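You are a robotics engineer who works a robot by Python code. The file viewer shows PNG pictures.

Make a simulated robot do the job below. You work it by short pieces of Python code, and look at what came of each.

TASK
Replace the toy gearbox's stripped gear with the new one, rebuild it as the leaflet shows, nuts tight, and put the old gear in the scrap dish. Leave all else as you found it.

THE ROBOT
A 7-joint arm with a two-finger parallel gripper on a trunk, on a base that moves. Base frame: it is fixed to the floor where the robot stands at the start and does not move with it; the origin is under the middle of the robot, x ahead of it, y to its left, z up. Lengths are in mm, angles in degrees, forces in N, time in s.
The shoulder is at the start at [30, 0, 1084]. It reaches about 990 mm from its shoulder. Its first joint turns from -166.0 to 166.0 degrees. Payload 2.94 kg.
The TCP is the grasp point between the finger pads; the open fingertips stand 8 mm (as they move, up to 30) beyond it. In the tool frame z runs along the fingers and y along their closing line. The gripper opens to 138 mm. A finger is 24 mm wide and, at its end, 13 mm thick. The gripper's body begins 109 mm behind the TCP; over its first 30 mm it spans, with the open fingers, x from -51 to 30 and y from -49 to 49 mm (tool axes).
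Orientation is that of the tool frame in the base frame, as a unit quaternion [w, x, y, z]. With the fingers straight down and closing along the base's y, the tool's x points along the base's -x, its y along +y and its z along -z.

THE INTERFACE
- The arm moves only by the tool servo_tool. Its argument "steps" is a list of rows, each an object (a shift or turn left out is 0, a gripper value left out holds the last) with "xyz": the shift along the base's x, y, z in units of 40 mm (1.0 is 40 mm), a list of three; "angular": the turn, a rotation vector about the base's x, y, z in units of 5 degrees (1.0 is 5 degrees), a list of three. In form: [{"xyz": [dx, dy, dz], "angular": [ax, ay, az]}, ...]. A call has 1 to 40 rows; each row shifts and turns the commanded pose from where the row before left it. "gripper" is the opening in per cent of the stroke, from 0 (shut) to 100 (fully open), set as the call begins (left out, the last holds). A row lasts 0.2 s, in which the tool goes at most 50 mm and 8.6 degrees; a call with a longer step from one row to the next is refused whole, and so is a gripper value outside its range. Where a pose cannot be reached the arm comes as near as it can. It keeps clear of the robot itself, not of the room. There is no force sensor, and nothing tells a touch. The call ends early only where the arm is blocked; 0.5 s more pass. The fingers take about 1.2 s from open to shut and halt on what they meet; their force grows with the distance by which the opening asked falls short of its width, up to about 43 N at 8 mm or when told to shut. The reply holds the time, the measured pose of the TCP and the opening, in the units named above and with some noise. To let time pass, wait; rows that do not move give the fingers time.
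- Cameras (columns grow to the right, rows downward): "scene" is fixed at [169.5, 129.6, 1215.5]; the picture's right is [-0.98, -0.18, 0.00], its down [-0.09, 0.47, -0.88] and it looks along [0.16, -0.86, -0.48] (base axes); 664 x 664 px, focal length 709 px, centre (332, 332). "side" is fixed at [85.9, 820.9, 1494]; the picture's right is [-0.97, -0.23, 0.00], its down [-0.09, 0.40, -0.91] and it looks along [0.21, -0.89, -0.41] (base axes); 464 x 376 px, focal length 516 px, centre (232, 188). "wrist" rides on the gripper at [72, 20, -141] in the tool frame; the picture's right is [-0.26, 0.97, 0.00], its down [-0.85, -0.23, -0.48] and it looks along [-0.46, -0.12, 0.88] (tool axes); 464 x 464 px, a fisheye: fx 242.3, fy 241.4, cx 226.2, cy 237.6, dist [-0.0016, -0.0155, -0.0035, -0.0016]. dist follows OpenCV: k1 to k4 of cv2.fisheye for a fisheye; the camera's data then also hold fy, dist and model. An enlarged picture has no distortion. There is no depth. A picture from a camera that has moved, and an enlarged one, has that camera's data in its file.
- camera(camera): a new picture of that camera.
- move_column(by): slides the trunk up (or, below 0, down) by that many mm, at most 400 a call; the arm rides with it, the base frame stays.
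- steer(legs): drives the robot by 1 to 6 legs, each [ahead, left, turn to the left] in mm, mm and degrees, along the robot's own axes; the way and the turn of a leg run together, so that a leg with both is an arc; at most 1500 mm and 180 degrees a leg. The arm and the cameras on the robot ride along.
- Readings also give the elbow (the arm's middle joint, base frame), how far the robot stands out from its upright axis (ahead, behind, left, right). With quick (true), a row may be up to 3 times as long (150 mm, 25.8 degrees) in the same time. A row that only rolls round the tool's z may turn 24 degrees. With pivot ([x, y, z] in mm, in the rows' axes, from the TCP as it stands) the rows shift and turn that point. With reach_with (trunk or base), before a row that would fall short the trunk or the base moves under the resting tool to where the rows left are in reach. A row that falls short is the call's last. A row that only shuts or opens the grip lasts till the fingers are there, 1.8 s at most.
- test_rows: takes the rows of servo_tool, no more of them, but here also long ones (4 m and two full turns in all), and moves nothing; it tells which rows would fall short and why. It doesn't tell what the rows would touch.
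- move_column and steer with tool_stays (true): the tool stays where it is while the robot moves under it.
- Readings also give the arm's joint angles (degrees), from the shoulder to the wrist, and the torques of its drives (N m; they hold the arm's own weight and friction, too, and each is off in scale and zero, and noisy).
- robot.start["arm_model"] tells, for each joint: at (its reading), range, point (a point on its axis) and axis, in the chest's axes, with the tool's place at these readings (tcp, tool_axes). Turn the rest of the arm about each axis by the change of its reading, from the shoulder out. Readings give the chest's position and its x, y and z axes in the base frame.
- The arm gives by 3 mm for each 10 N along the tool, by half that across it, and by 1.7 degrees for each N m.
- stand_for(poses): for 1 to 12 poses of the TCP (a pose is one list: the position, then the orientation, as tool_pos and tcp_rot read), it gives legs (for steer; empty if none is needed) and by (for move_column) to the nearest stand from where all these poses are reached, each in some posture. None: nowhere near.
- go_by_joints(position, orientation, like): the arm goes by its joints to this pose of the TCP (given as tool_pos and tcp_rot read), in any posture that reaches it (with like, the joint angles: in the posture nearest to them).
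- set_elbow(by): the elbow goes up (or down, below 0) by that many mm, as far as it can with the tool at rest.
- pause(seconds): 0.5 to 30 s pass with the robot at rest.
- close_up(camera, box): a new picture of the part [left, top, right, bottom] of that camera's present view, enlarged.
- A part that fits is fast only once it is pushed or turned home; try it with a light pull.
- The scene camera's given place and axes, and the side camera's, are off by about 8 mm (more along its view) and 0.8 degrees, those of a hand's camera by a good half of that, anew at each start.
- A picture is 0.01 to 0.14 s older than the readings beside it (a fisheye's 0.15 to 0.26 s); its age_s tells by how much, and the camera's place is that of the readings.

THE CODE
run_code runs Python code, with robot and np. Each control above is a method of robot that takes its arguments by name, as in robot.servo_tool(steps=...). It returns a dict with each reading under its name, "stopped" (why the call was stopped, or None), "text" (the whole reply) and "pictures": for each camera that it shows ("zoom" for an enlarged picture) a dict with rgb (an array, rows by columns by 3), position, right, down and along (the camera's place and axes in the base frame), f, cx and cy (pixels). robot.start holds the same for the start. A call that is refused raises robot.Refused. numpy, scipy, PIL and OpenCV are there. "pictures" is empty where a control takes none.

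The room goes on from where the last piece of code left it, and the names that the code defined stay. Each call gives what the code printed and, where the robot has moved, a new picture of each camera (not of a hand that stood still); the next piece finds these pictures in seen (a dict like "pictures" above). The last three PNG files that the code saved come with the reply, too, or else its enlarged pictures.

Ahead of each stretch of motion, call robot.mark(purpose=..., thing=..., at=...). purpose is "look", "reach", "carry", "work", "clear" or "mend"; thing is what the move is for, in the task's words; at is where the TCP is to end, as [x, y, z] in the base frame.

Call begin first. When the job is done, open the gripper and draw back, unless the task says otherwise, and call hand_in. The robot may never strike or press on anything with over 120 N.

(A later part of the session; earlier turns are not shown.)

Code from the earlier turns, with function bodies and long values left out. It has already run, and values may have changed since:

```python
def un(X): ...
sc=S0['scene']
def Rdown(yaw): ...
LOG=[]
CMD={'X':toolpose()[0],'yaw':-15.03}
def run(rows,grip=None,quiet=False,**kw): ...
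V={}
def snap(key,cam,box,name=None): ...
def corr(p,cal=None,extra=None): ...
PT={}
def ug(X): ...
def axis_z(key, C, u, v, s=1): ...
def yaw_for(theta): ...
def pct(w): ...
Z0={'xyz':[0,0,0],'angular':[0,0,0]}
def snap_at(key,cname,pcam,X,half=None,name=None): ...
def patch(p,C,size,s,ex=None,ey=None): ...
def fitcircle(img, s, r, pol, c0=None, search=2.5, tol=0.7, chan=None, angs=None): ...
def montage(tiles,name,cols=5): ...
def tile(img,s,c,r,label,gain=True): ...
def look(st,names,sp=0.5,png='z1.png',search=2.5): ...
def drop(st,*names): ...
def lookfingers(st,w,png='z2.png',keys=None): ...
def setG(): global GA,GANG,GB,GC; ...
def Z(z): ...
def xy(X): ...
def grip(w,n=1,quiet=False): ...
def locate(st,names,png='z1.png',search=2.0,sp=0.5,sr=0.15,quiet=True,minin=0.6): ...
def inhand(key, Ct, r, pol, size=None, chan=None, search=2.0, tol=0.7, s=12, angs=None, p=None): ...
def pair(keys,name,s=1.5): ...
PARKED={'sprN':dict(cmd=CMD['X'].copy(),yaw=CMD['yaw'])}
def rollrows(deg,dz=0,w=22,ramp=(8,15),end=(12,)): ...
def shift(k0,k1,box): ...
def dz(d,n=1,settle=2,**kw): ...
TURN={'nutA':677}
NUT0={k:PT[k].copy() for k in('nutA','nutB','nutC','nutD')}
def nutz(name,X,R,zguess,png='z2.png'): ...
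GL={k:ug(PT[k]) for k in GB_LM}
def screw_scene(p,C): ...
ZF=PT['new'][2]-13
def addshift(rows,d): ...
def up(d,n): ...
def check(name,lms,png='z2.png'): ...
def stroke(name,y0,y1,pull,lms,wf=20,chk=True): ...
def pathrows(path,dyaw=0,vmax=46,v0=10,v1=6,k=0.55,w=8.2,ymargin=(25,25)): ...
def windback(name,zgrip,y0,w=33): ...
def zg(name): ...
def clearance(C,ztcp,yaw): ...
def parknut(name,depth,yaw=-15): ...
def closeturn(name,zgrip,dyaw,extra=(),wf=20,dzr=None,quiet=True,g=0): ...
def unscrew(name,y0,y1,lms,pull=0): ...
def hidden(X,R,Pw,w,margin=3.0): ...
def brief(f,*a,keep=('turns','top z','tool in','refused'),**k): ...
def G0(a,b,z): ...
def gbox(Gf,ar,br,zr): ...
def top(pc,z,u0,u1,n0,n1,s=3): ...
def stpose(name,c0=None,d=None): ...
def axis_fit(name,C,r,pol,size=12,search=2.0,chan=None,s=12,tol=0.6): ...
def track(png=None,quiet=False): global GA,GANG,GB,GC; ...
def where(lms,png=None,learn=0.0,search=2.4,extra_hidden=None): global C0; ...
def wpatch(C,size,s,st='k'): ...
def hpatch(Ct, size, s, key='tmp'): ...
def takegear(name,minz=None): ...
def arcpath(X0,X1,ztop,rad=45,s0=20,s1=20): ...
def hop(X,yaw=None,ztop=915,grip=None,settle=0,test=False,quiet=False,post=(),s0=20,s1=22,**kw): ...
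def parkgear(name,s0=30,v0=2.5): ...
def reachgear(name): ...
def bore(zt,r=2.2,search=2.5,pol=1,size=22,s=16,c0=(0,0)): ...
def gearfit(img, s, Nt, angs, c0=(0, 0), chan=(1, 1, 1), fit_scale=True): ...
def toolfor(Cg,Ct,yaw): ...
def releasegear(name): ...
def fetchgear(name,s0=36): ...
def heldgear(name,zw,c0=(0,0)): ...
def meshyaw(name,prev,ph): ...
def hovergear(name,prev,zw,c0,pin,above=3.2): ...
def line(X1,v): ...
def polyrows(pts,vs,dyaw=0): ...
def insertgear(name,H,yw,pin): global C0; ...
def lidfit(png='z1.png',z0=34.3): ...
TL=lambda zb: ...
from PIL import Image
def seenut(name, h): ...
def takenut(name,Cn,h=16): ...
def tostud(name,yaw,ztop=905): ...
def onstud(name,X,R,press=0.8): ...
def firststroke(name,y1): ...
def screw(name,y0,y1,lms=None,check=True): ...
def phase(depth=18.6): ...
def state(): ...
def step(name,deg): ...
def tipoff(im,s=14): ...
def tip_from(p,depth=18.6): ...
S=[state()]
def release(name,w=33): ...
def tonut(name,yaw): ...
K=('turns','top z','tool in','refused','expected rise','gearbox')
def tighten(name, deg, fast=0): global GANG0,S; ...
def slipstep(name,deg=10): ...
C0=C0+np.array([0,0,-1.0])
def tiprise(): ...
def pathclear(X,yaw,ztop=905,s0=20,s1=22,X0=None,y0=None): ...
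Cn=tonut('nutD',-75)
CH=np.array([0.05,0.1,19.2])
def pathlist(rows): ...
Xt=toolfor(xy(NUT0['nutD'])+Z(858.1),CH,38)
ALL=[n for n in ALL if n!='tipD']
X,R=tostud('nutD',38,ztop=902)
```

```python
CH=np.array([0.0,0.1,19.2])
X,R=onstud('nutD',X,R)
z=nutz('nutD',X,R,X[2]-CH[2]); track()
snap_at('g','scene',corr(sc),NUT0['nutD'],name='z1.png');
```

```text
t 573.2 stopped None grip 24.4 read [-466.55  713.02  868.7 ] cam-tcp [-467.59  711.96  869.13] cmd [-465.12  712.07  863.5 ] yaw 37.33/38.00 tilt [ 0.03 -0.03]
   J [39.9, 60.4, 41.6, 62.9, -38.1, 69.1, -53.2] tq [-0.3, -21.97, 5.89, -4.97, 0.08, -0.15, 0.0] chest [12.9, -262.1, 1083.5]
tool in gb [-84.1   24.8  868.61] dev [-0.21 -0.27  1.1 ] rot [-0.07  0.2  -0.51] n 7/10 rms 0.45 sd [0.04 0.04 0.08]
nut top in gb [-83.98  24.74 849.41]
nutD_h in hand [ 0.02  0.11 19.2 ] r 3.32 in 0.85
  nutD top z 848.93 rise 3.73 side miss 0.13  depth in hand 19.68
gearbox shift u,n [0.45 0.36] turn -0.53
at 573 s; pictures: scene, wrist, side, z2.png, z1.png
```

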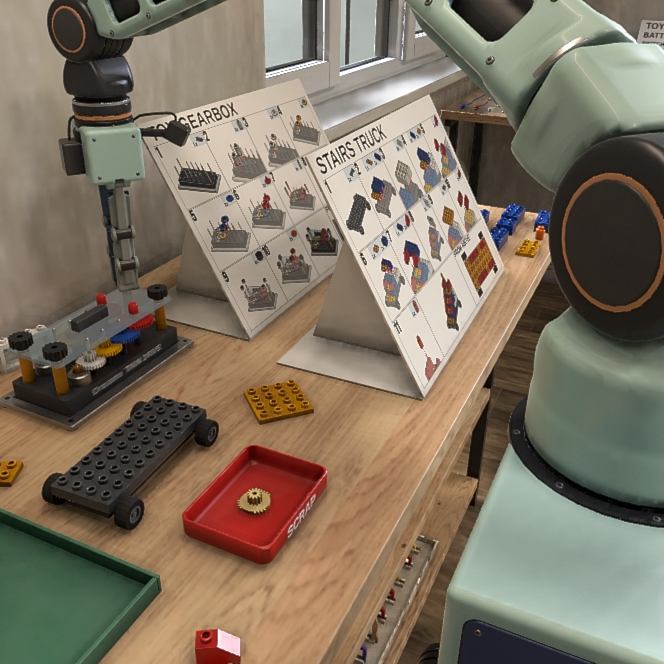

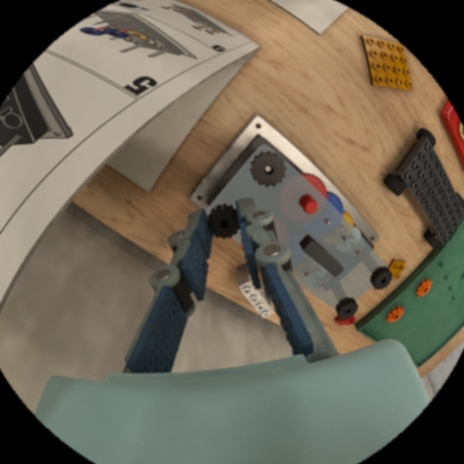

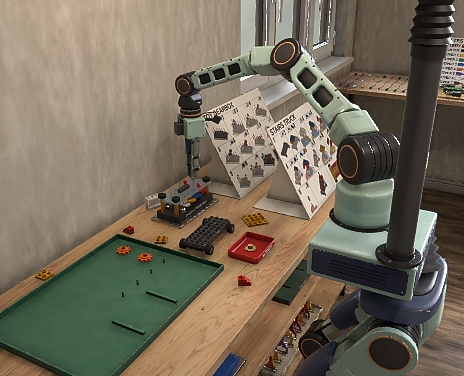

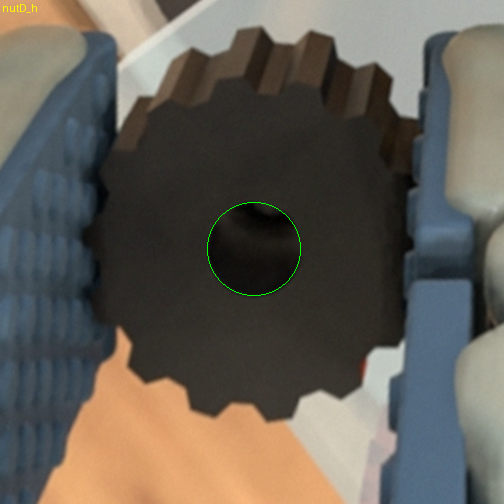

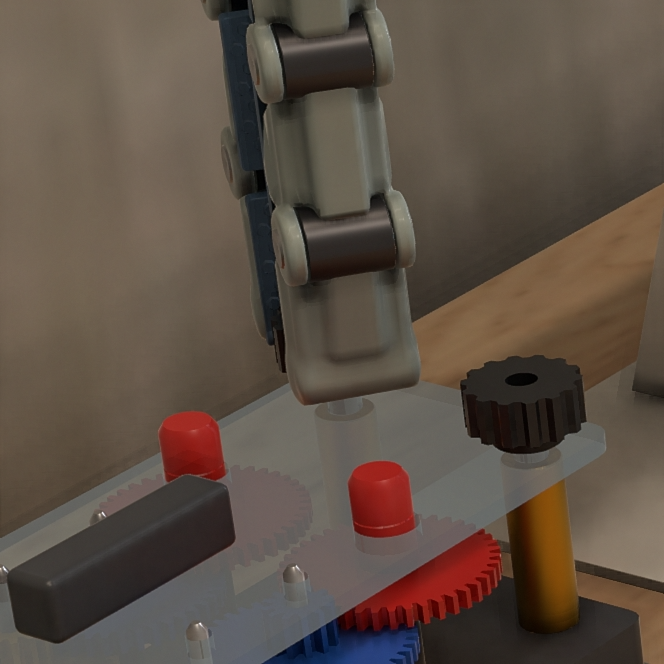

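```python
def leaf():
    snap('leafk','scene',[215,250,326,361]); s_=shift('leafref','leafk',[200,200,460,460]); print('leaflet',s_); assert np.abs(s_[:2]).max()<1.0
CH=np.array([-0.1,0.1,19.4])
brief(firststroke,'nutD',-200,keep=K); leaf()
ims=[]
for i in range(2):
    brief(screw,'nutD',46,None,check=False,keep=K); leaf(); ims.append(phase()[2])
    closeturn('nutD',zg('nutD'),-200-CMD['yaw'],dzr=-246/360-0.1)
ims.append(tiprise()); print(TURN['nutD']); track(); montage(ims,'z2.png',3)
```

```text
leaflet [0.01 0.   1.  ]
gearbox shift u,n [0.44 0.36] turn -0.53
tool in gb [-83.98  25.08 866.2 ] dev [-0.04  0.09 -0.95] rot [-0.13  0.25 -0.5 ] n 8/9 rms 0.50 sd [0.04 0.04 0.08]
  nutD top z 848.22 rise 3.02 side miss 0.10  depth in hand 17.97
expected rise 3.34
leaflet [0.   0.01 1.  ]
gearbox shift u,n [0.42 0.37] turn -0.53
tool in gb [-83.8   24.36 865.9 ] dev [ 0.14 -0.6  -0.56] rot [ 0.03  0.3  -0.54] n 8/9 rms 0.52 sd [0.04 0.04 0.07]
  nutD top z 847.64 rise 2.44 side miss 0.11  depth in hand 18.25
expected rise 2.66
leaflet [0.   0.01 1.  ]
tip [3.53 0.82] -> rise 2.21
710.0
gearbox shift u,n [0.42 0.34] turn -0.56
at 592 s; pictures: scene, wrist, side, z2.png
```

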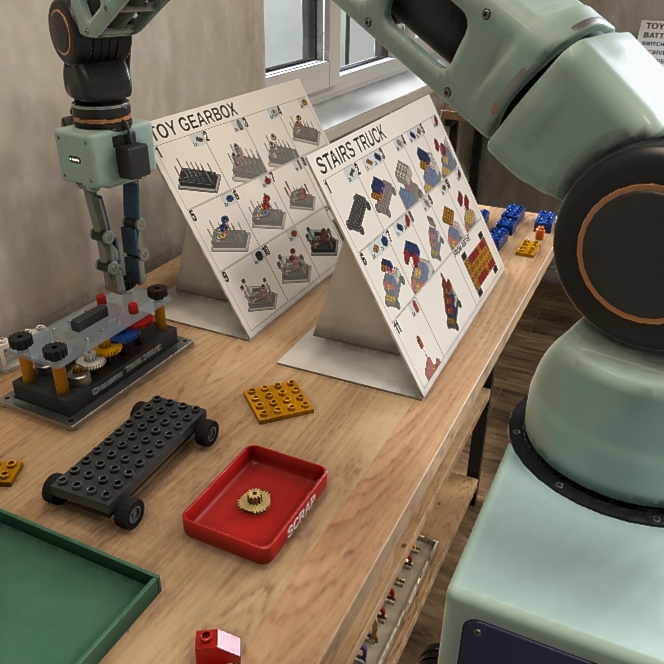

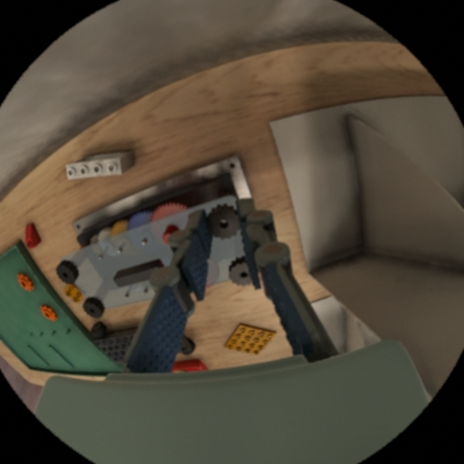

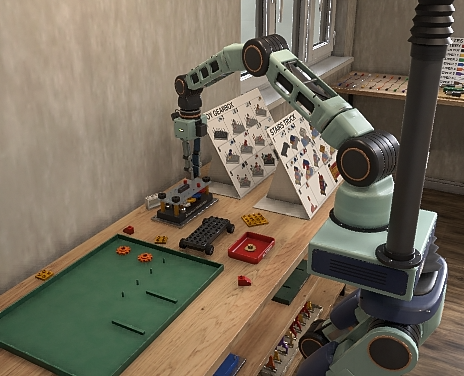

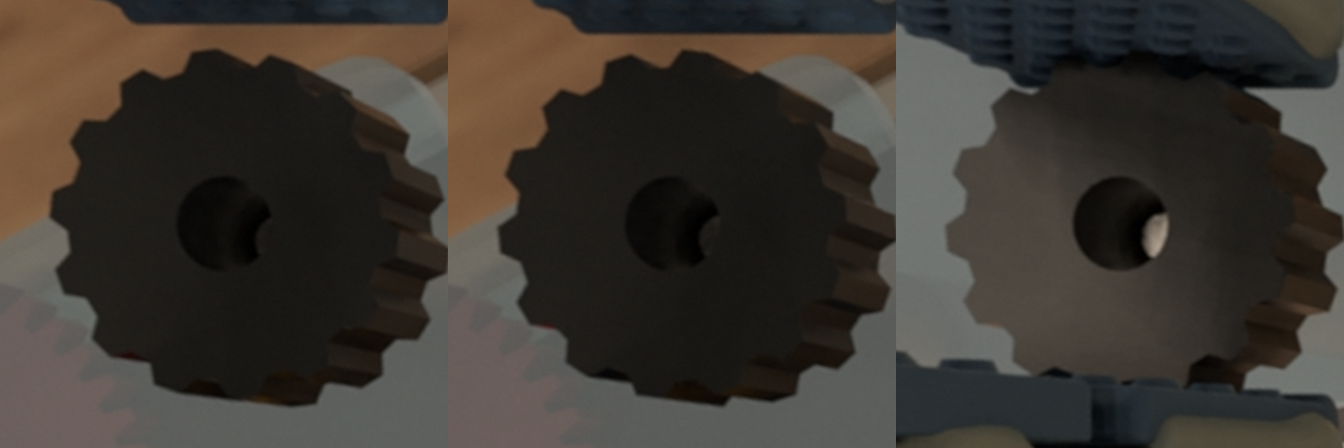

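```python
ims=[]
for i in range(3):
    brief(screw,'nutD',46,None,check=False,keep=K); leaf()
    closeturn('nutD',zg('nutD'),-200-CMD['yaw'],dzr=-246/360-0.1); ims.append(tiprise())
print(TURN['nutD']); track(); montage(ims,'z2.png',3)
```

```text
gearbox shift u,n [0.42 0.34] turn -0.55
tool in gb [-83.93  25.63 864.91] dev [ 0.03  0.66 -0.86] rot [ 0.05  0.25 -0.46] n 8/9 rms 0.54 sd [0.04 0.04 0.07]
  nutD top z 846.84 rise 1.64 side miss 0.09  depth in hand 18.07
expected rise 1.97
leaflet [0.01 0.01 1.  ]
tip [3.09 0.84] -> rise 1.24
gearbox shift u,n [0.41 0.37] turn -0.55
tool in gb [-83.59  24.67 864.88] dev [ 0.36 -0.28 -0.21] rot [ 0.1   0.15 -0.7 ] n 8/9 rms 0.54 sd [0.04 0.04 0.07]
  nutD top z 846.17 rise 0.96 side miss 0.09  depth in hand 18.71
expected rise 1.29
leaflet [0.   0.01 1.  ]
tip [2.77 0.94] -> rise 0.53
gearbox shift u,n [0.41 0.34] turn -0.55
tool in gb [-84.05  25.08 863.92] dev [-0.1   0.06 -0.49] rot [ 0.13  0.21 -0.34] n 8/9 rms 0.52 sd [0.04 0.04 0.07]
  nutD top z 845.56 rise 0.36 side miss 0.11  depth in hand 18.36
expected rise 0.61
leaflet [0.   0.01 1.  ]
tip [2.5  0.75] -> rise -0.07
-27.999999999999943
gearbox shift u,n [0.4  0.35] turn -0.55
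at 614 s; pictures: scene, wrist, side, z2.png
```

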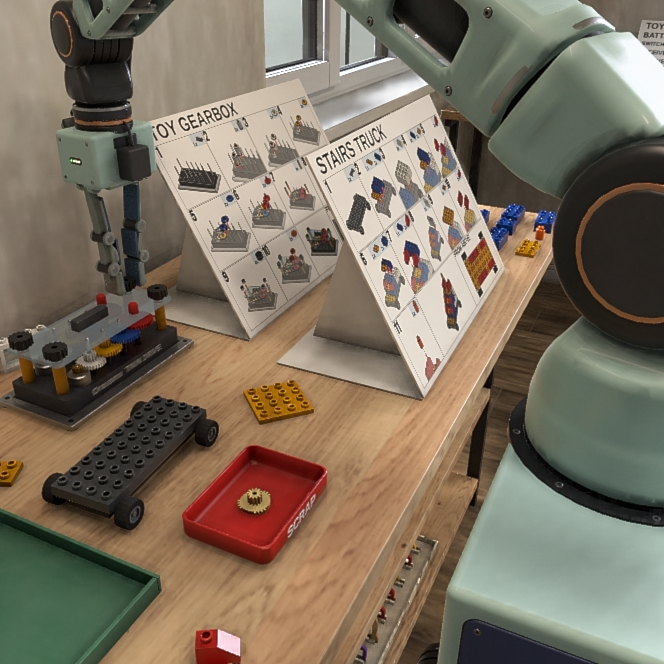

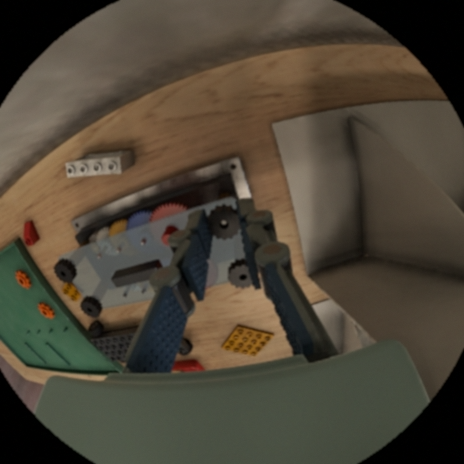

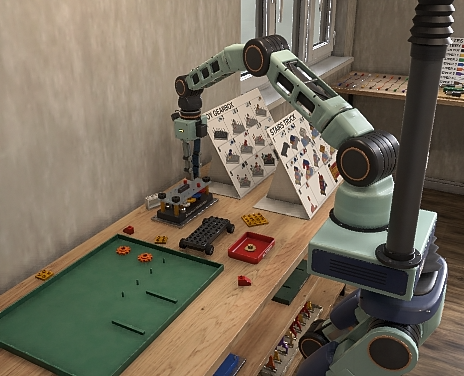

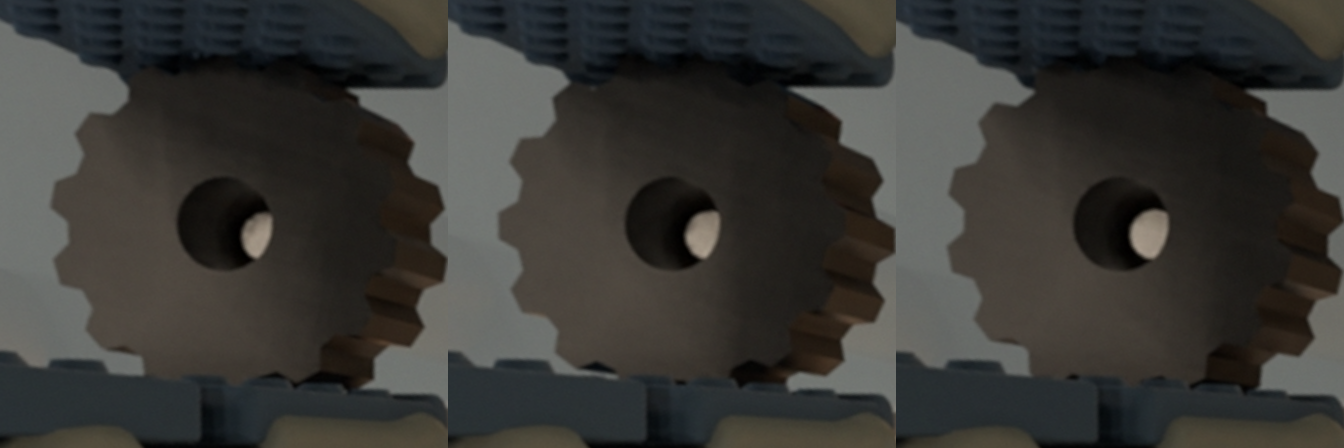

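```python
brief(screw,'nutD',40,None,check=False,keep=K); leaf()
tighten('nutD',138)
slipstep('nutD',18); leaf()
montage([s[4] for s in S[-4:]],'z2.png')
```

```text
gearbox shift u,n [0.4  0.36] turn -0.54
tool in gb [-83.88  25.17 863.14] dev [ 0.07  0.2  -0.58] rot [ 0.06  0.27 -0.24] n 7/9 rms 0.34 sd [0.04 0.04 0.08]
  nutD top z 844.90 rise -0.30 side miss 0.14  depth in hand 18.24
expected rise -0.08
leaflet [0.   0.01 1.  ]
yaw -98 lag -0.08 tq7 0.23 grip 24.2 phase 6.71 (amp 20) box 0.00
TURN -165.99999999999994 tip [2.42 0.72]
yaw -116 lag -0.41 tq7 0.11 grip 24.2 phase -4.91 (amp 20) box 0.01
   slip 11.6 of 18 tip [2.43 0.7 ]
leaflet [0.01 0.   1.  ]
at 624 s; pictures: scene, wrist, side, z2.png
```

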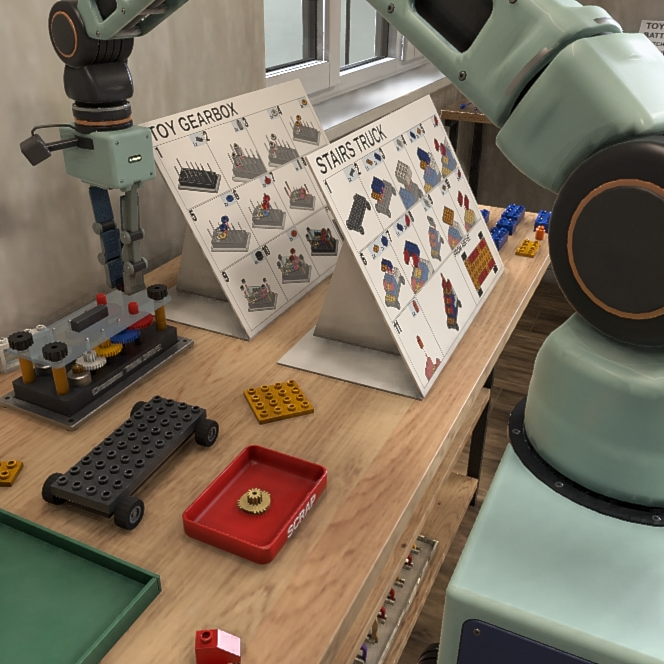

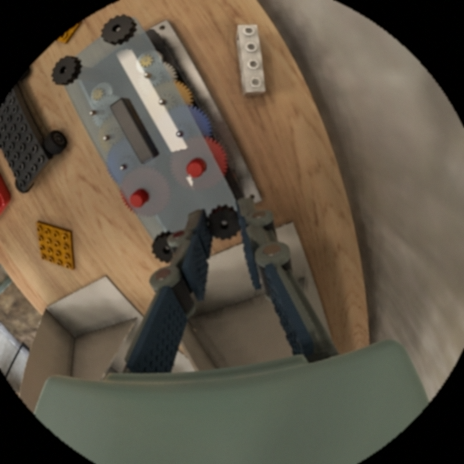

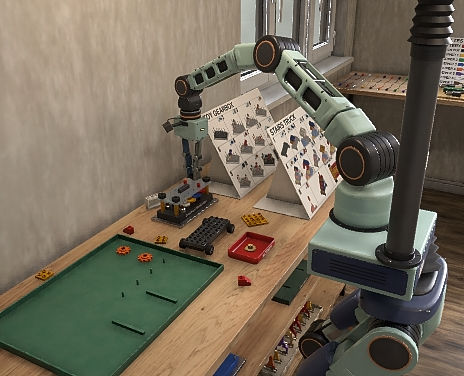

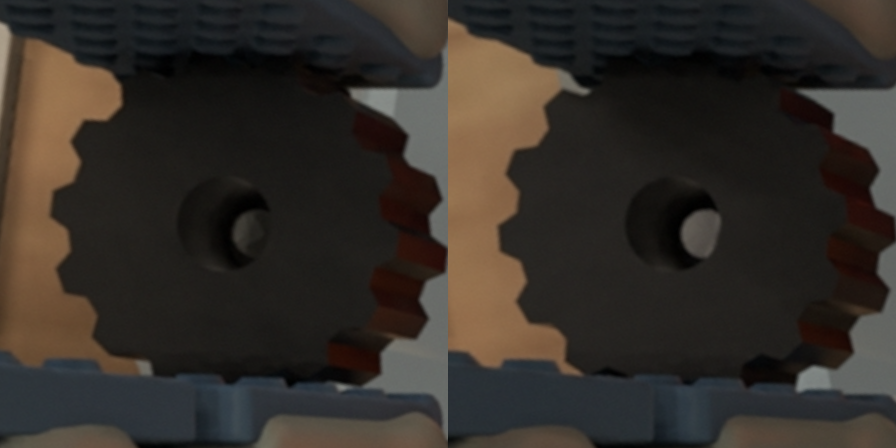

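```python
slipstep('nutD',19); leaf()
montage([s[4] for s in S[-4:]],'z2.png')
X,R=where(ALL,learn=0.6)
for k in ('sprF','sprN'): print(k,un(PARKED[k]['X']),PARKED[k]['yaw'])
for z in (863,875,885,895,905): print(z,np.round(clearance(NUT0['nutD'],z,CMD['yaw'])))
pathclear(xy(PARKED['sprF']['X'])+Z(810),-115.6)
```

```text
yaw -135 lag -0.17 tq7 0.23 grip 24.2 phase 11.56 (amp 21) box 0.01
   slip 9.2 of 19 tip [2.49 0.66]
leaflet [0.01 0.   1.  ]
tool in gb [-84.07  24.92 863.49] dev [-0.11 -0.03  0.37] rot [0.19 0.05 0.61] n 9/11 rms 0.31 sd [0.08 0.04 0.08]
sprF [-88.2  697.98 793.81] -115.57732371248613
sprN [-88.2  624.98 793.31] -155.59338622913708
863 [112.   8.  81.]
875 [112.   8.  81.]
885 [113.   8.  82.]
895 [115.   9.  83.]
905 [117.  12.  85.]
14 rows, min clearances [112.16   8.42  81.22] at rows [0 0 0]
at 625 s; pictures: scene, wrist, side, z2.png
```

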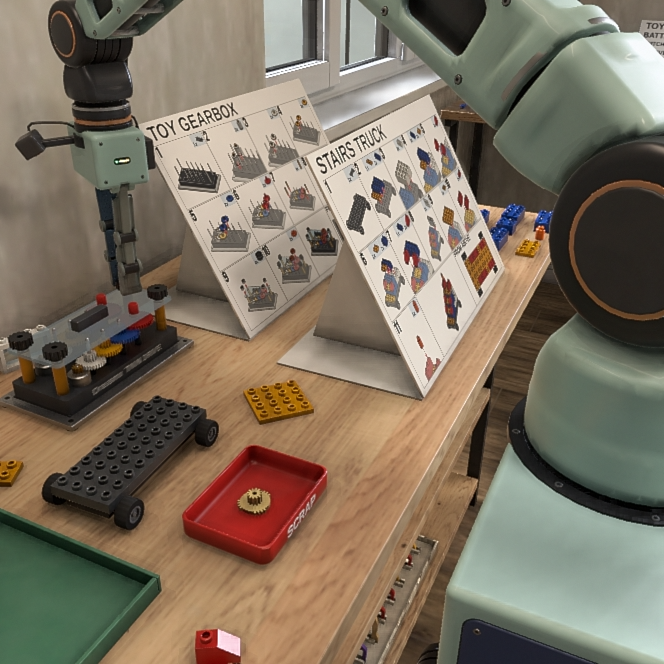

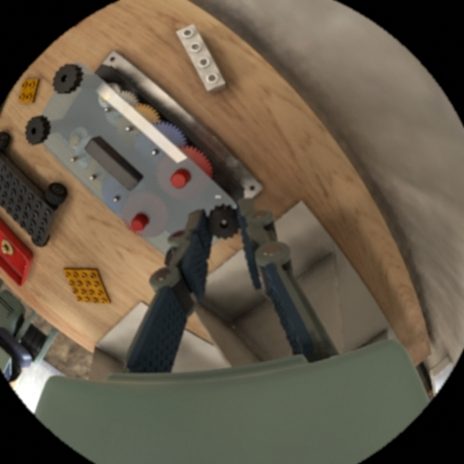

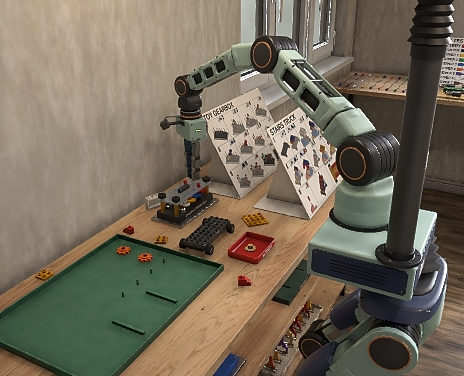

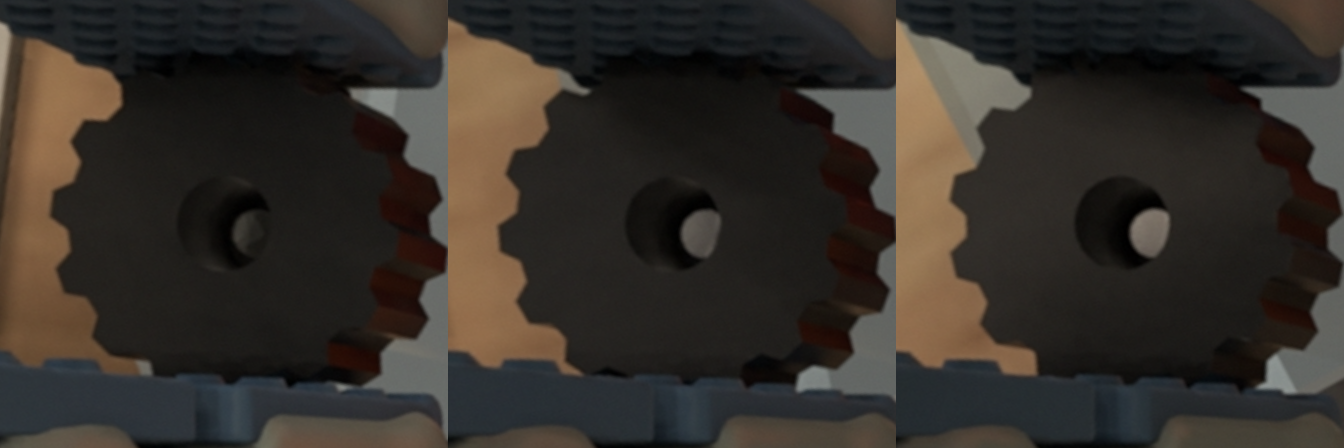

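```python
ALL=ALL+['nutD']
robot.mark(purpose='clear',thing='nut',at=(CMD['X']+C0+Z(20)).tolist())
run([Z0]+up(7,1)+up(13,1),grip=pct(33),quiet=True)
SP={k:xy(PARKED[k]['X'])+Z(ZF+12) for k in ('sprF','sprN')}
ZS=ZF+12+18.8
def tospr(name,yaw,s0=20):
    robot.mark(purpose='reach',thing='sprocket',at=(xy(SP[name])+Z(ZS)).tolist())
    hop(xy(SP[name])+Z(ZS+16),yaw,ztop=905,settle=2,grip=pct(47),s0=s0)
    Cg=Rdown(CMD['yaw']).inv().apply(SP[name]-(CMD['X']+C0))
    Cn,rr,t=inhand(name+'_p',Cg,10.1,0,size=50,s=12,search=2.5); C2,r2,t2=inhand(name+'_p',Cg,6.16,0,size=50,s=12,search=2.5); montage([t,t2],'z2.png',2); return Cn
Cn=tospr('sprF',-116,s0=3); leaf()
p=snap('sB2','scene',[80,260,191,371]); montage([Image.fromarray(V['sB']['rgb']),Image.fromarray(p['rgb'])],'z3.png',2)
for nm,b in dict(nutC=[438,152,484,178],spC=[450,385,525,430],nutD=[247,106,293,132],spD=[245,192,318,235],scr=[605,468,640,495]).items(): print(nm,shift('sB','sB2',b))
```

```text
t 630.3 stopped None grip 47.5 read [-88.13 696.15 810.5 ] cam-tcp [-87.82 697.25 811.25] cmd [-88.28 696.94 808.97] yaw -116.58/-116.00 tilt [ 0.25 -0.06]
   J [-6.6, 54.4, 14.8, 74.6, -15.2, 52.8, 126.2] tq [-0.34, -23.75, 3.2, -6.4, 0.06, -0.19, -0.01] chest [13.2, -262.2, 1084.4]
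sprF_p in hand [-0.09  1.52 34.8 ] r 10.03 in 1.00
sprF_p in hand [-0.12  1.52 34.8 ] r 6.10 in 1.00
leaflet [0. 0. 1.]
nutC [-0.14  2.67  0.98]
spC [-0.1   1.43  0.96]
nutD [1.07 1.83 0.99]
spD [1.12 1.61 0.93]
scr [-0.28  2.18  0.99]
at 630 s; pictures: scene, wrist, side, z2.png, z3.png
```

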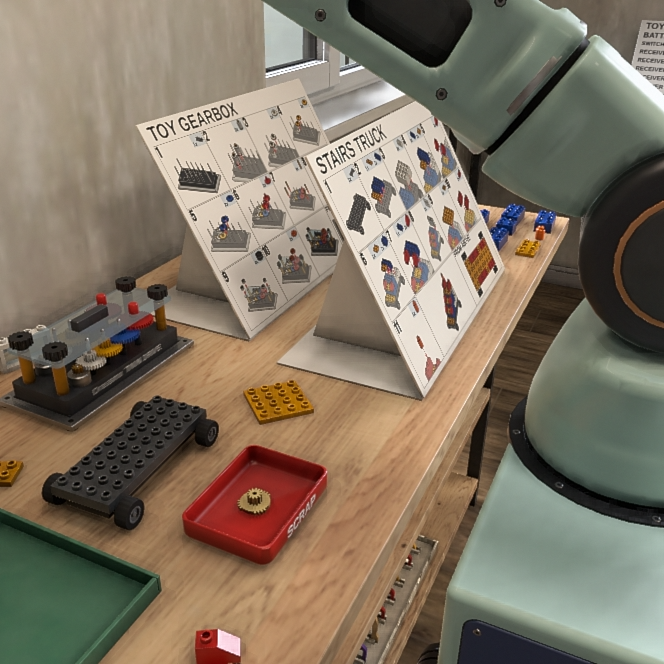

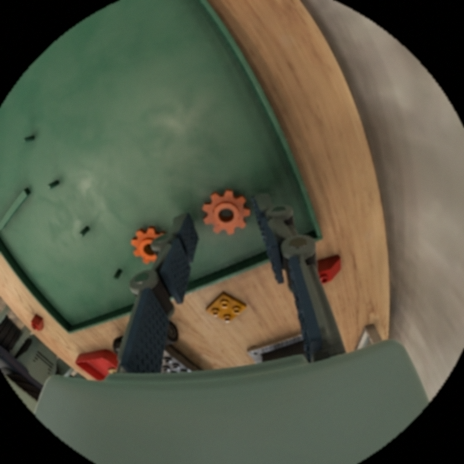

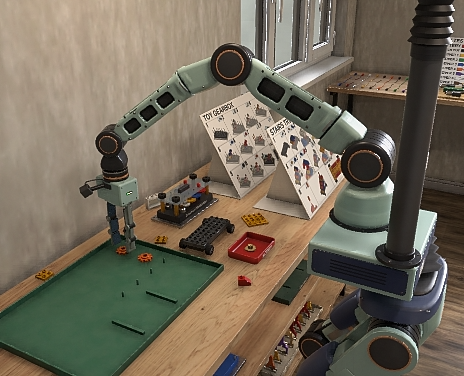

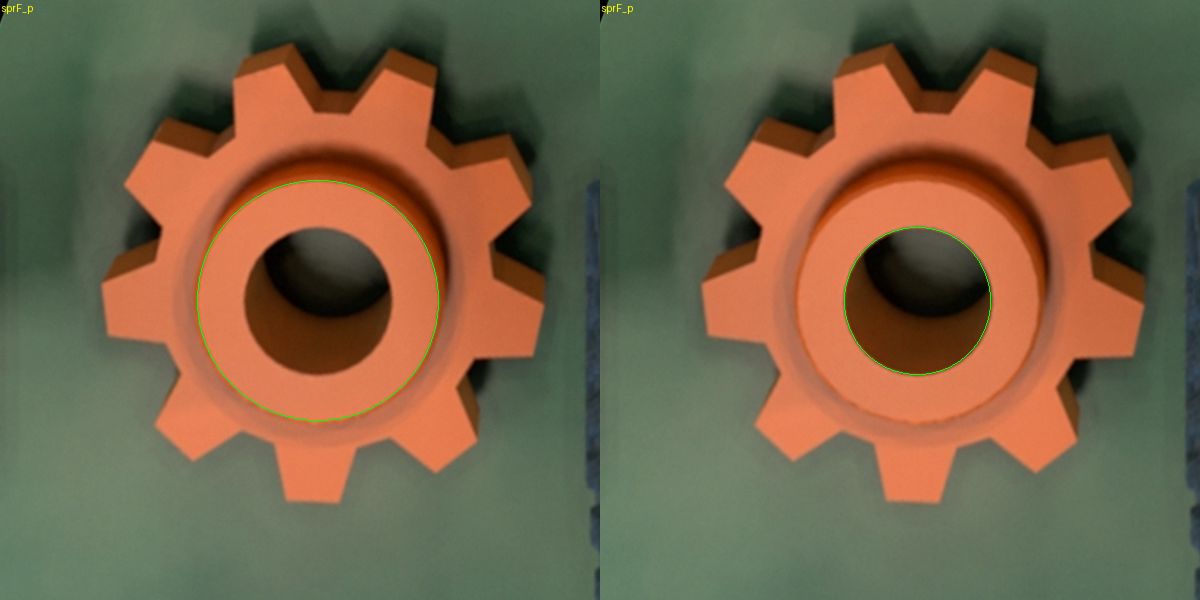

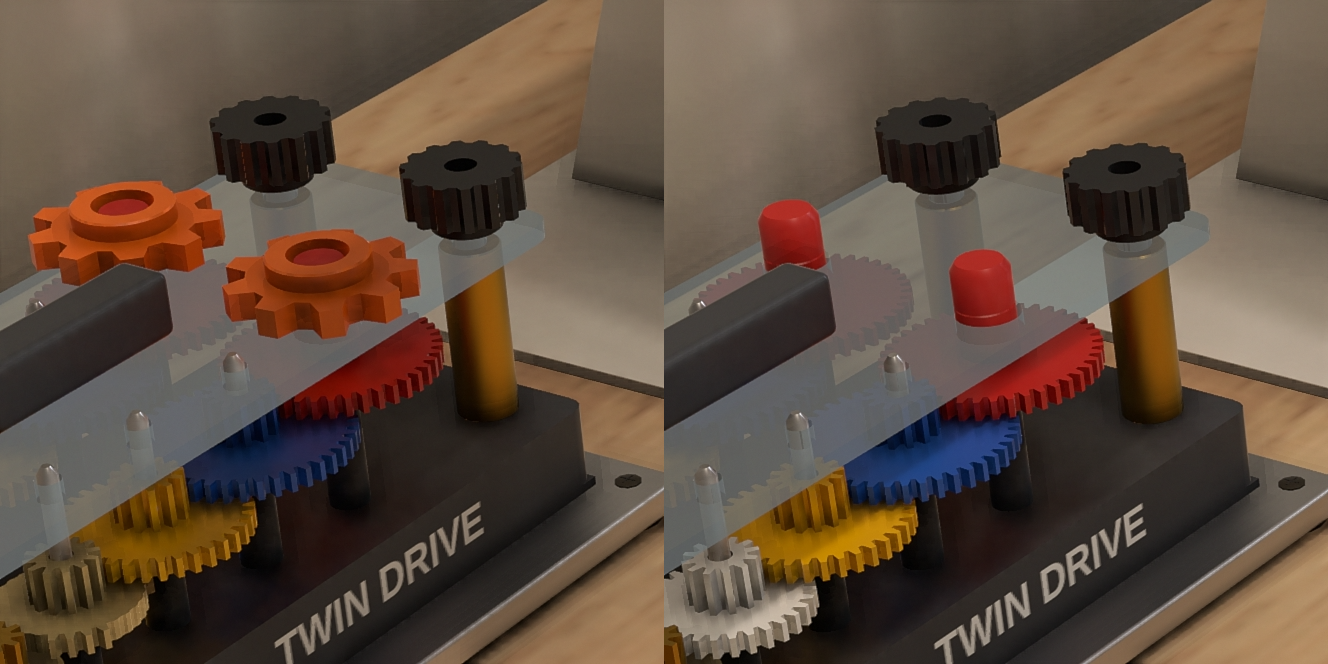

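```python
def takespr(name,Cn,h=16):
    d=xy(Rdown(CMD['yaw']).apply([Cn[0],Cn[1],0]))
    rows=[{'xyz':((d+Z(-h*.4))/40).tolist(),'angular':[0,0,0]}]+up(-h*.4,1)+up(-h*.2,1)+[Z0]
    run(rows,quiet=True); grip(0,3)
    C,rr,t=inhand(name+'_g',[0,0,18.8],10.1,0,size=50,s=12,search=2.5); t.save('z2.png'); return C
CH=takespr('sprF',Cn+[-0.5,0,0],h=17)
for k in ('sprF0','sprF1','sprF2'): inhand(k,[0,0,18.8],10.1,0,size=50,s=12,search=2.5,p=V[k])
```

```text
t 632.4 stopped None grip 34.5 read [-88.08 699.04 795.  ] cam-tcp [-88.92 699.97 794.63] cmd [-89.14 698.32 791.97] yaw -116.58/-116.00 tilt [0.31 0.11]
   J [-6.8, 56.3, 14.3, 73.7, -15.2, 51.7, 125.9] tq [-0.52, -23.09, 2.75, -5.92, 0.0, -0.08, -0.03] chest [13.2, -262.2, 1084.4]
sprF_g in hand [-0.34 -0.03 18.8 ] r 10.07 in 1.00
sprF0 in hand [ 0.1  -0.01 18.8 ] r 10.37 in 0.71
sprF1 in hand [-0.1   0.09 18.8 ] r 10.08 in 0.99
sprF2 in hand [-0.05  0.1  18.8 ] r 10.08 in 1.00
at 632 s; pictures: scene, wrist, side, z2.png
```

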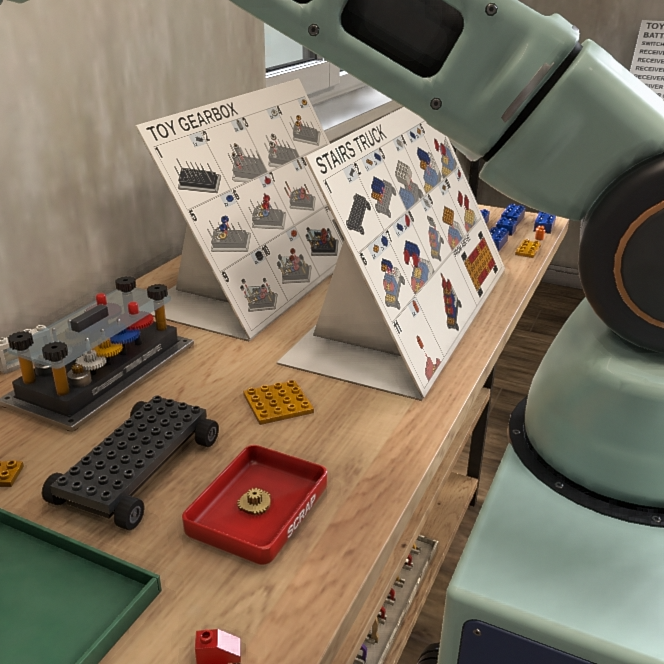

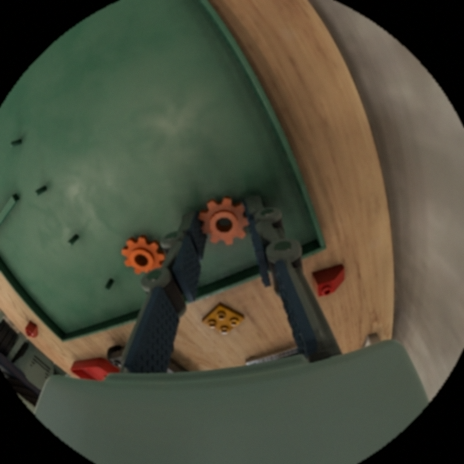

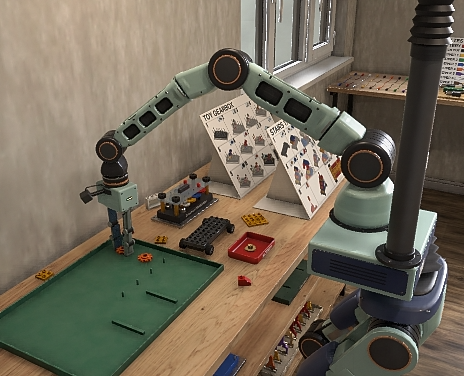

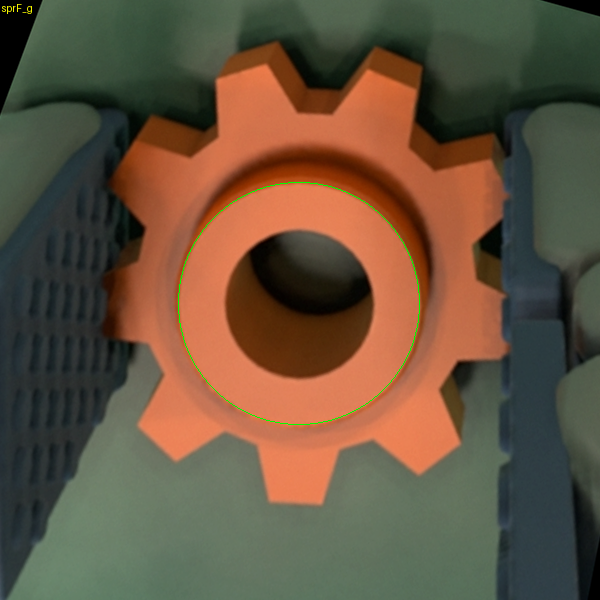

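```python
CH=np.array([-0.38,-0.03,18.9])
def toshaft(name,yaw):
    T=PT[name]
    robot.mark(purpose='carry',thing='sprocket',at=(T+Z(CH[2])).tolist())
    Xt=toolfor(xy(T)+Z(842.7+3+12),CH,yaw); pathclear(Xt,yaw,s1=12)
    hop(Xt,yaw,ztop=905,settle=3,s1=12)
    track(); X,R=where(ALL,'z2.png',learn=0.8); print('C0',C0)
    C,rr,t=inhand(name+'_g',CH,10.1,0,size=50,s=12,search=2.5); t.save('z3.png')
    print('hub top in gb',ug(X+R.apply(C)),'shaft',GL[name])
    snap('sB3','scene',[80,260,191,371],'z1.png'); return X,R
X,R=toshaft('sprF',-116)
```

```text
13 rows, min clearances [165.66  53.9  134.45] at rows [12 11 12]
t 635.7 stopped None grip 34.5 read [-419.85  714.53  877.9 ] cam-tcp [-419.98  712.4   877.27] cmd [-420.4   712.66  876.02] yaw -116.59/-116.00 tilt [0.25 0.02]
   J [24.3, 51.8, 15.4, 67.3, -13.6, 62.5, 93.2] tq [-0.49, -22.94, 3.18, -7.16, 0.11, -0.08, -0.05] chest [13.3, -262.2, 1084.3]
gearbox shift u,n [0.41 0.37] turn -0.54
tool in gb [-38.68  25.21 877.55] dev [0.04 0.15 0.95] rot [-0.2  -0.04 -0.54] n 11/13 rms 0.22 sd [0.05 0.05 0.06]
C0 [ 1.15 -0.19  1.34]
sprF_g in hand [-0.17 -0.05 18.9 ] r 10.42 in 0.69
hub top in gb [-38.85  25.21 858.65] shaft [-39.08  24.96 844.46]
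at 636 s; pictures: scene, wrist, side, z2.png, z3.png, z1.png
```

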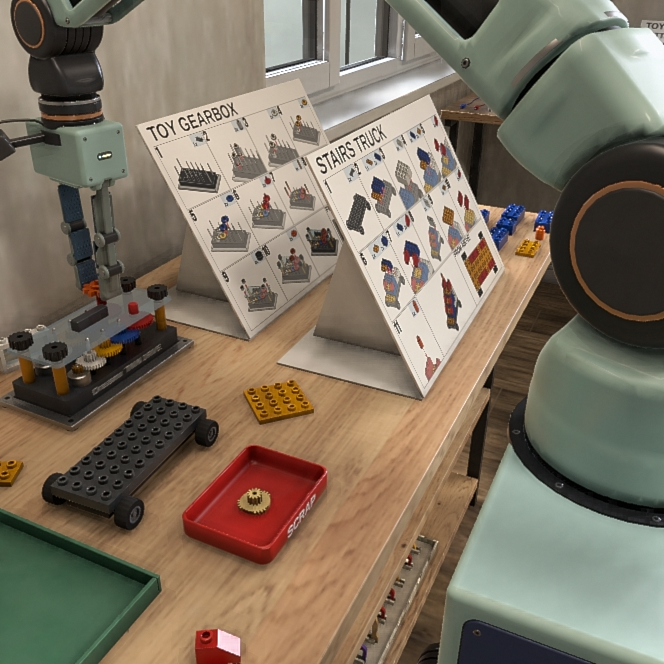

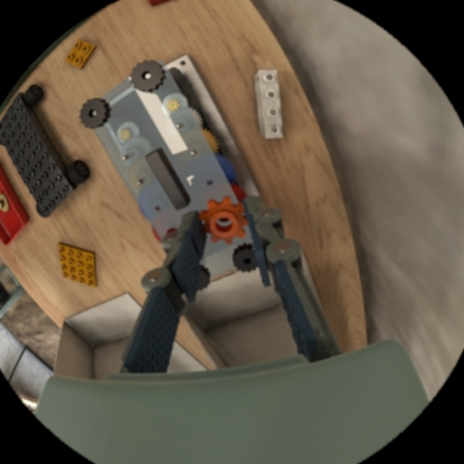

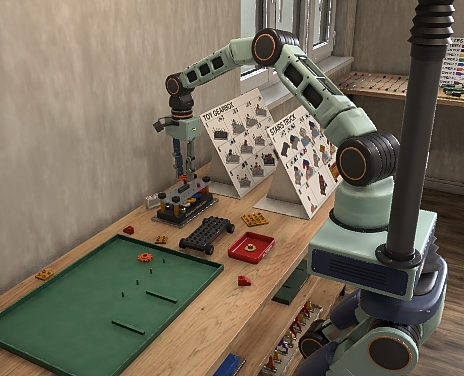

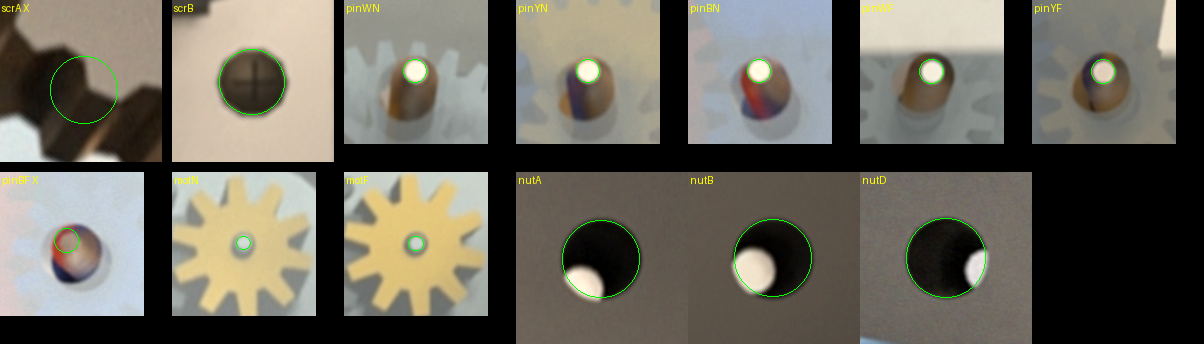

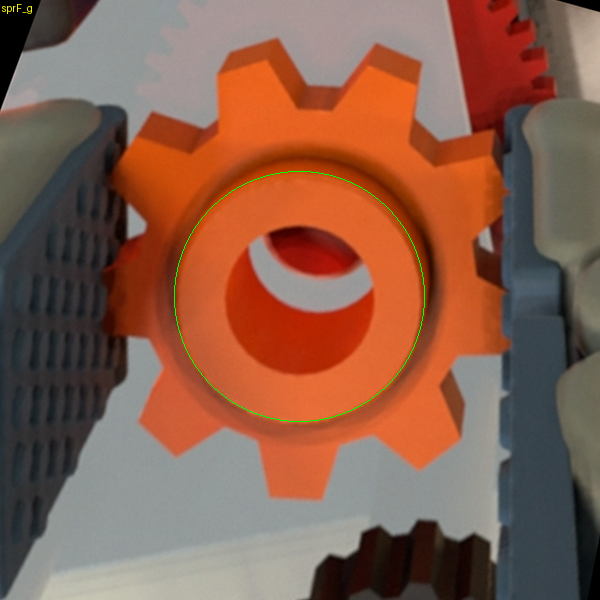

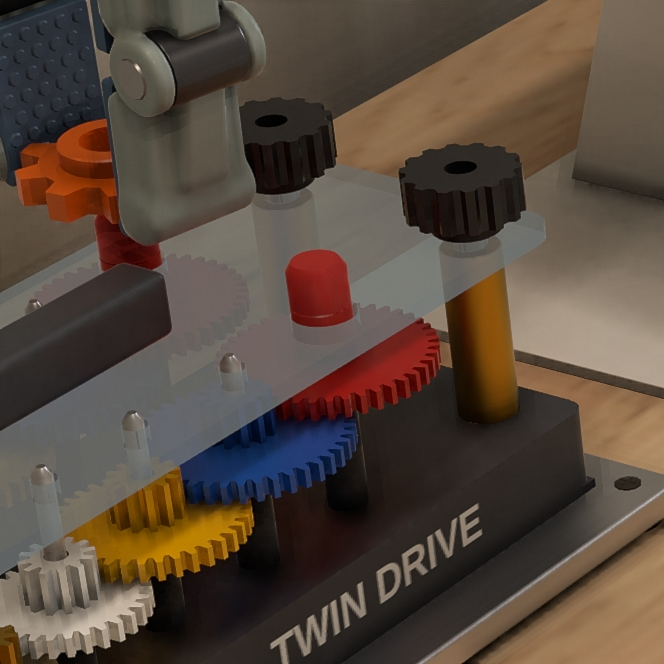

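```python
def onshaft(name,X,R,zt):
    N=X+R.apply(CH); d=xy(PT[name]-N); h=N[2]-zt
    rows=[{'xyz':((d+Z(-1.5))/40).tolist(),'angular':[0,0,0]}]+up(-(h-1.5),5)+[Z0]*3
    run(rows); X,R=where(ALL,None,learn=0.0); print('hub top in gb',ug(X+R.apply(CH)))
    C,rr,t=inhand(name+'_g',CH,6.16,0,size=50,s=12,search=2.5); t.save('z3.png'); snap('sB3','scene',[80,260,191,371],'z1.png'); return X,R
X,R=onshaft('sprF',X,R,848.5)
```

```text
t 637.6 stopped None grip 34.5 read [-420.94  713.58  867.3 ] cam-tcp [-420.08  712.85  867.2 ] cmd [-420.42  712.44  865.87] yaw -116.57/-116.00 tilt [0.16 0.07]
   J [24.2, 52.5, 15.1, 67.7, -13.6, 61.4, 93.3] tq [-0.56, -23.59, 2.96, -7.57, 0.08, -0.14, 0.0] chest [13.2, -262.2, 1084.3]
tool in gb [-38.62  24.93 867.64] dev [ 0.09 -0.03  0.43] rot [-0.22 -0.01 -0.56] n 11/13 rms 0.23 sd [0.04 0.04 0.06]
hub top in gb [-38.99  24.91 848.74]
sprF_g in hand [-0.42 -0.04 18.9 ] r 6.16 in 1.00
at 638 s; pictures: scene, wrist, side, z3.png, z1.png
```

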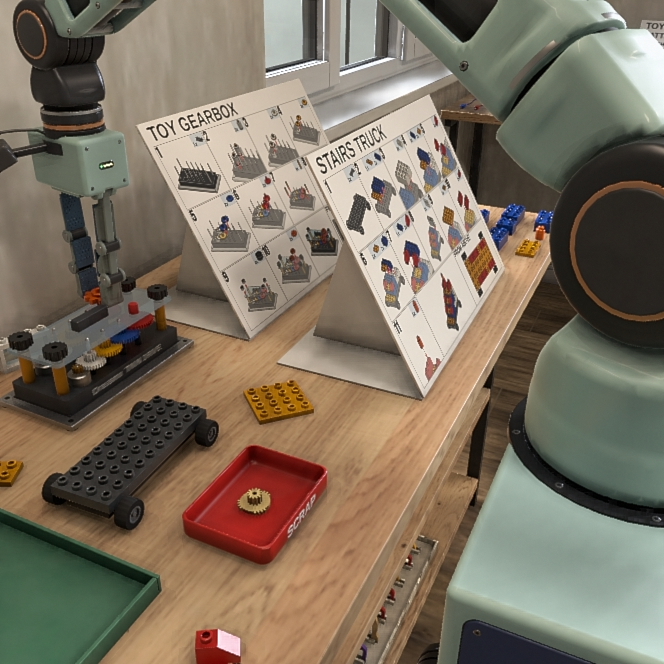

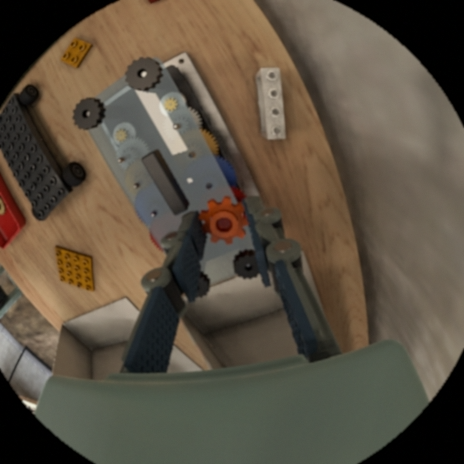

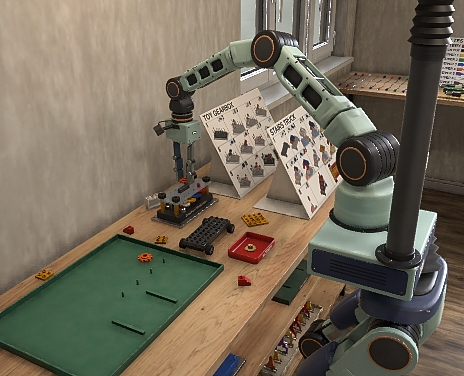

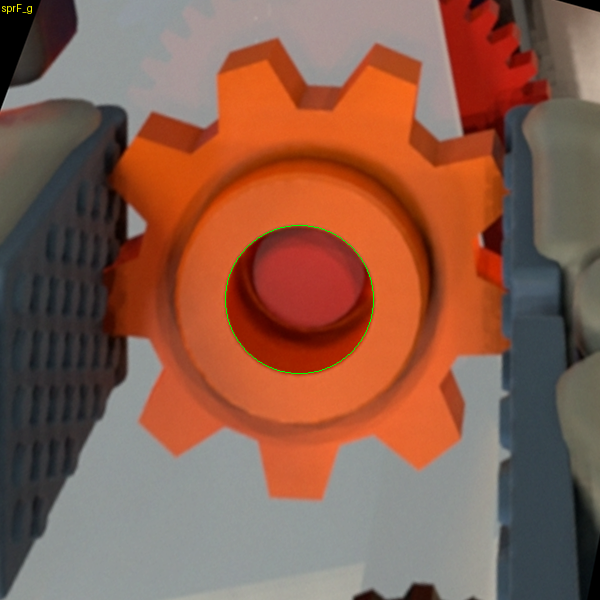

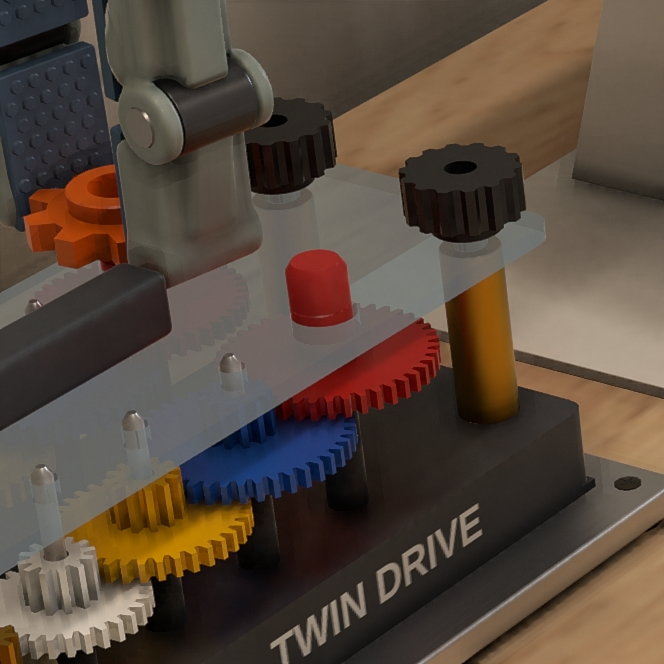

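```python
robot.mark(purpose='work',thing='sprocket',at=(PT['sprF']+Z(18.9)).tolist())
def sprcheck(name,ref):
    X,R=where(ALL,None,learn=0.0); print('hub top in gb',ug(X+R.apply(CH)))
    C,rr,t=inhand(name+'_g',CH,6.16,0,size=50,s=12,search=2.5); C0_,r0,t0=inhand(ref,[0,0,CH[2]],6.16,0,size=50,s=12,search=2.5,p=V[ref]); montage([t0,t],'z3.png',2)
    p=snap('sB3','scene',[80,260,191,371]); montage([Image.fromarray(V['sB']['rgb']),Image.fromarray(p['rgb'])],'z1.png',2); return X,R
dz(-6.3,4,settle=3)
X,R=sprcheck('sprF','sprF0')
```

```text
t 639.1 stopped None grip 34.5 read [-420.54  712.75  862.3 ] cam-tcp [-419.3   712.69  861.79] cmd [-420.42  712.44  859.57] yaw -116.60/-116.00 tilt [0.23 0.01]
   J [24.1, 52.8, 15.0, 67.8, -13.6, 60.9, 93.3] tq [-0.8, -21.47, 2.81, -5.87, 0.13, -0.34, -0.08] chest [12.9, -262.0, 1084.3]
tool in gb [-38.58  24.69 863.28] dev [ 0.13 -0.28  2.37] rot [-0.23 -0.03 -0.59] n 11/13 rms 0.27 sd [0.04 0.03 0.06]
hub top in gb [-38.96  24.66 844.38]
sprF_g in hand [-0.41 -0.05 18.9 ] r 6.13 in 0.99
sprF0 in hand [-0.17  0.07 18.9 ] r 6.14 in 0.97
at 639 s; pictures: scene, wrist, side, z3.png, z1.png
```

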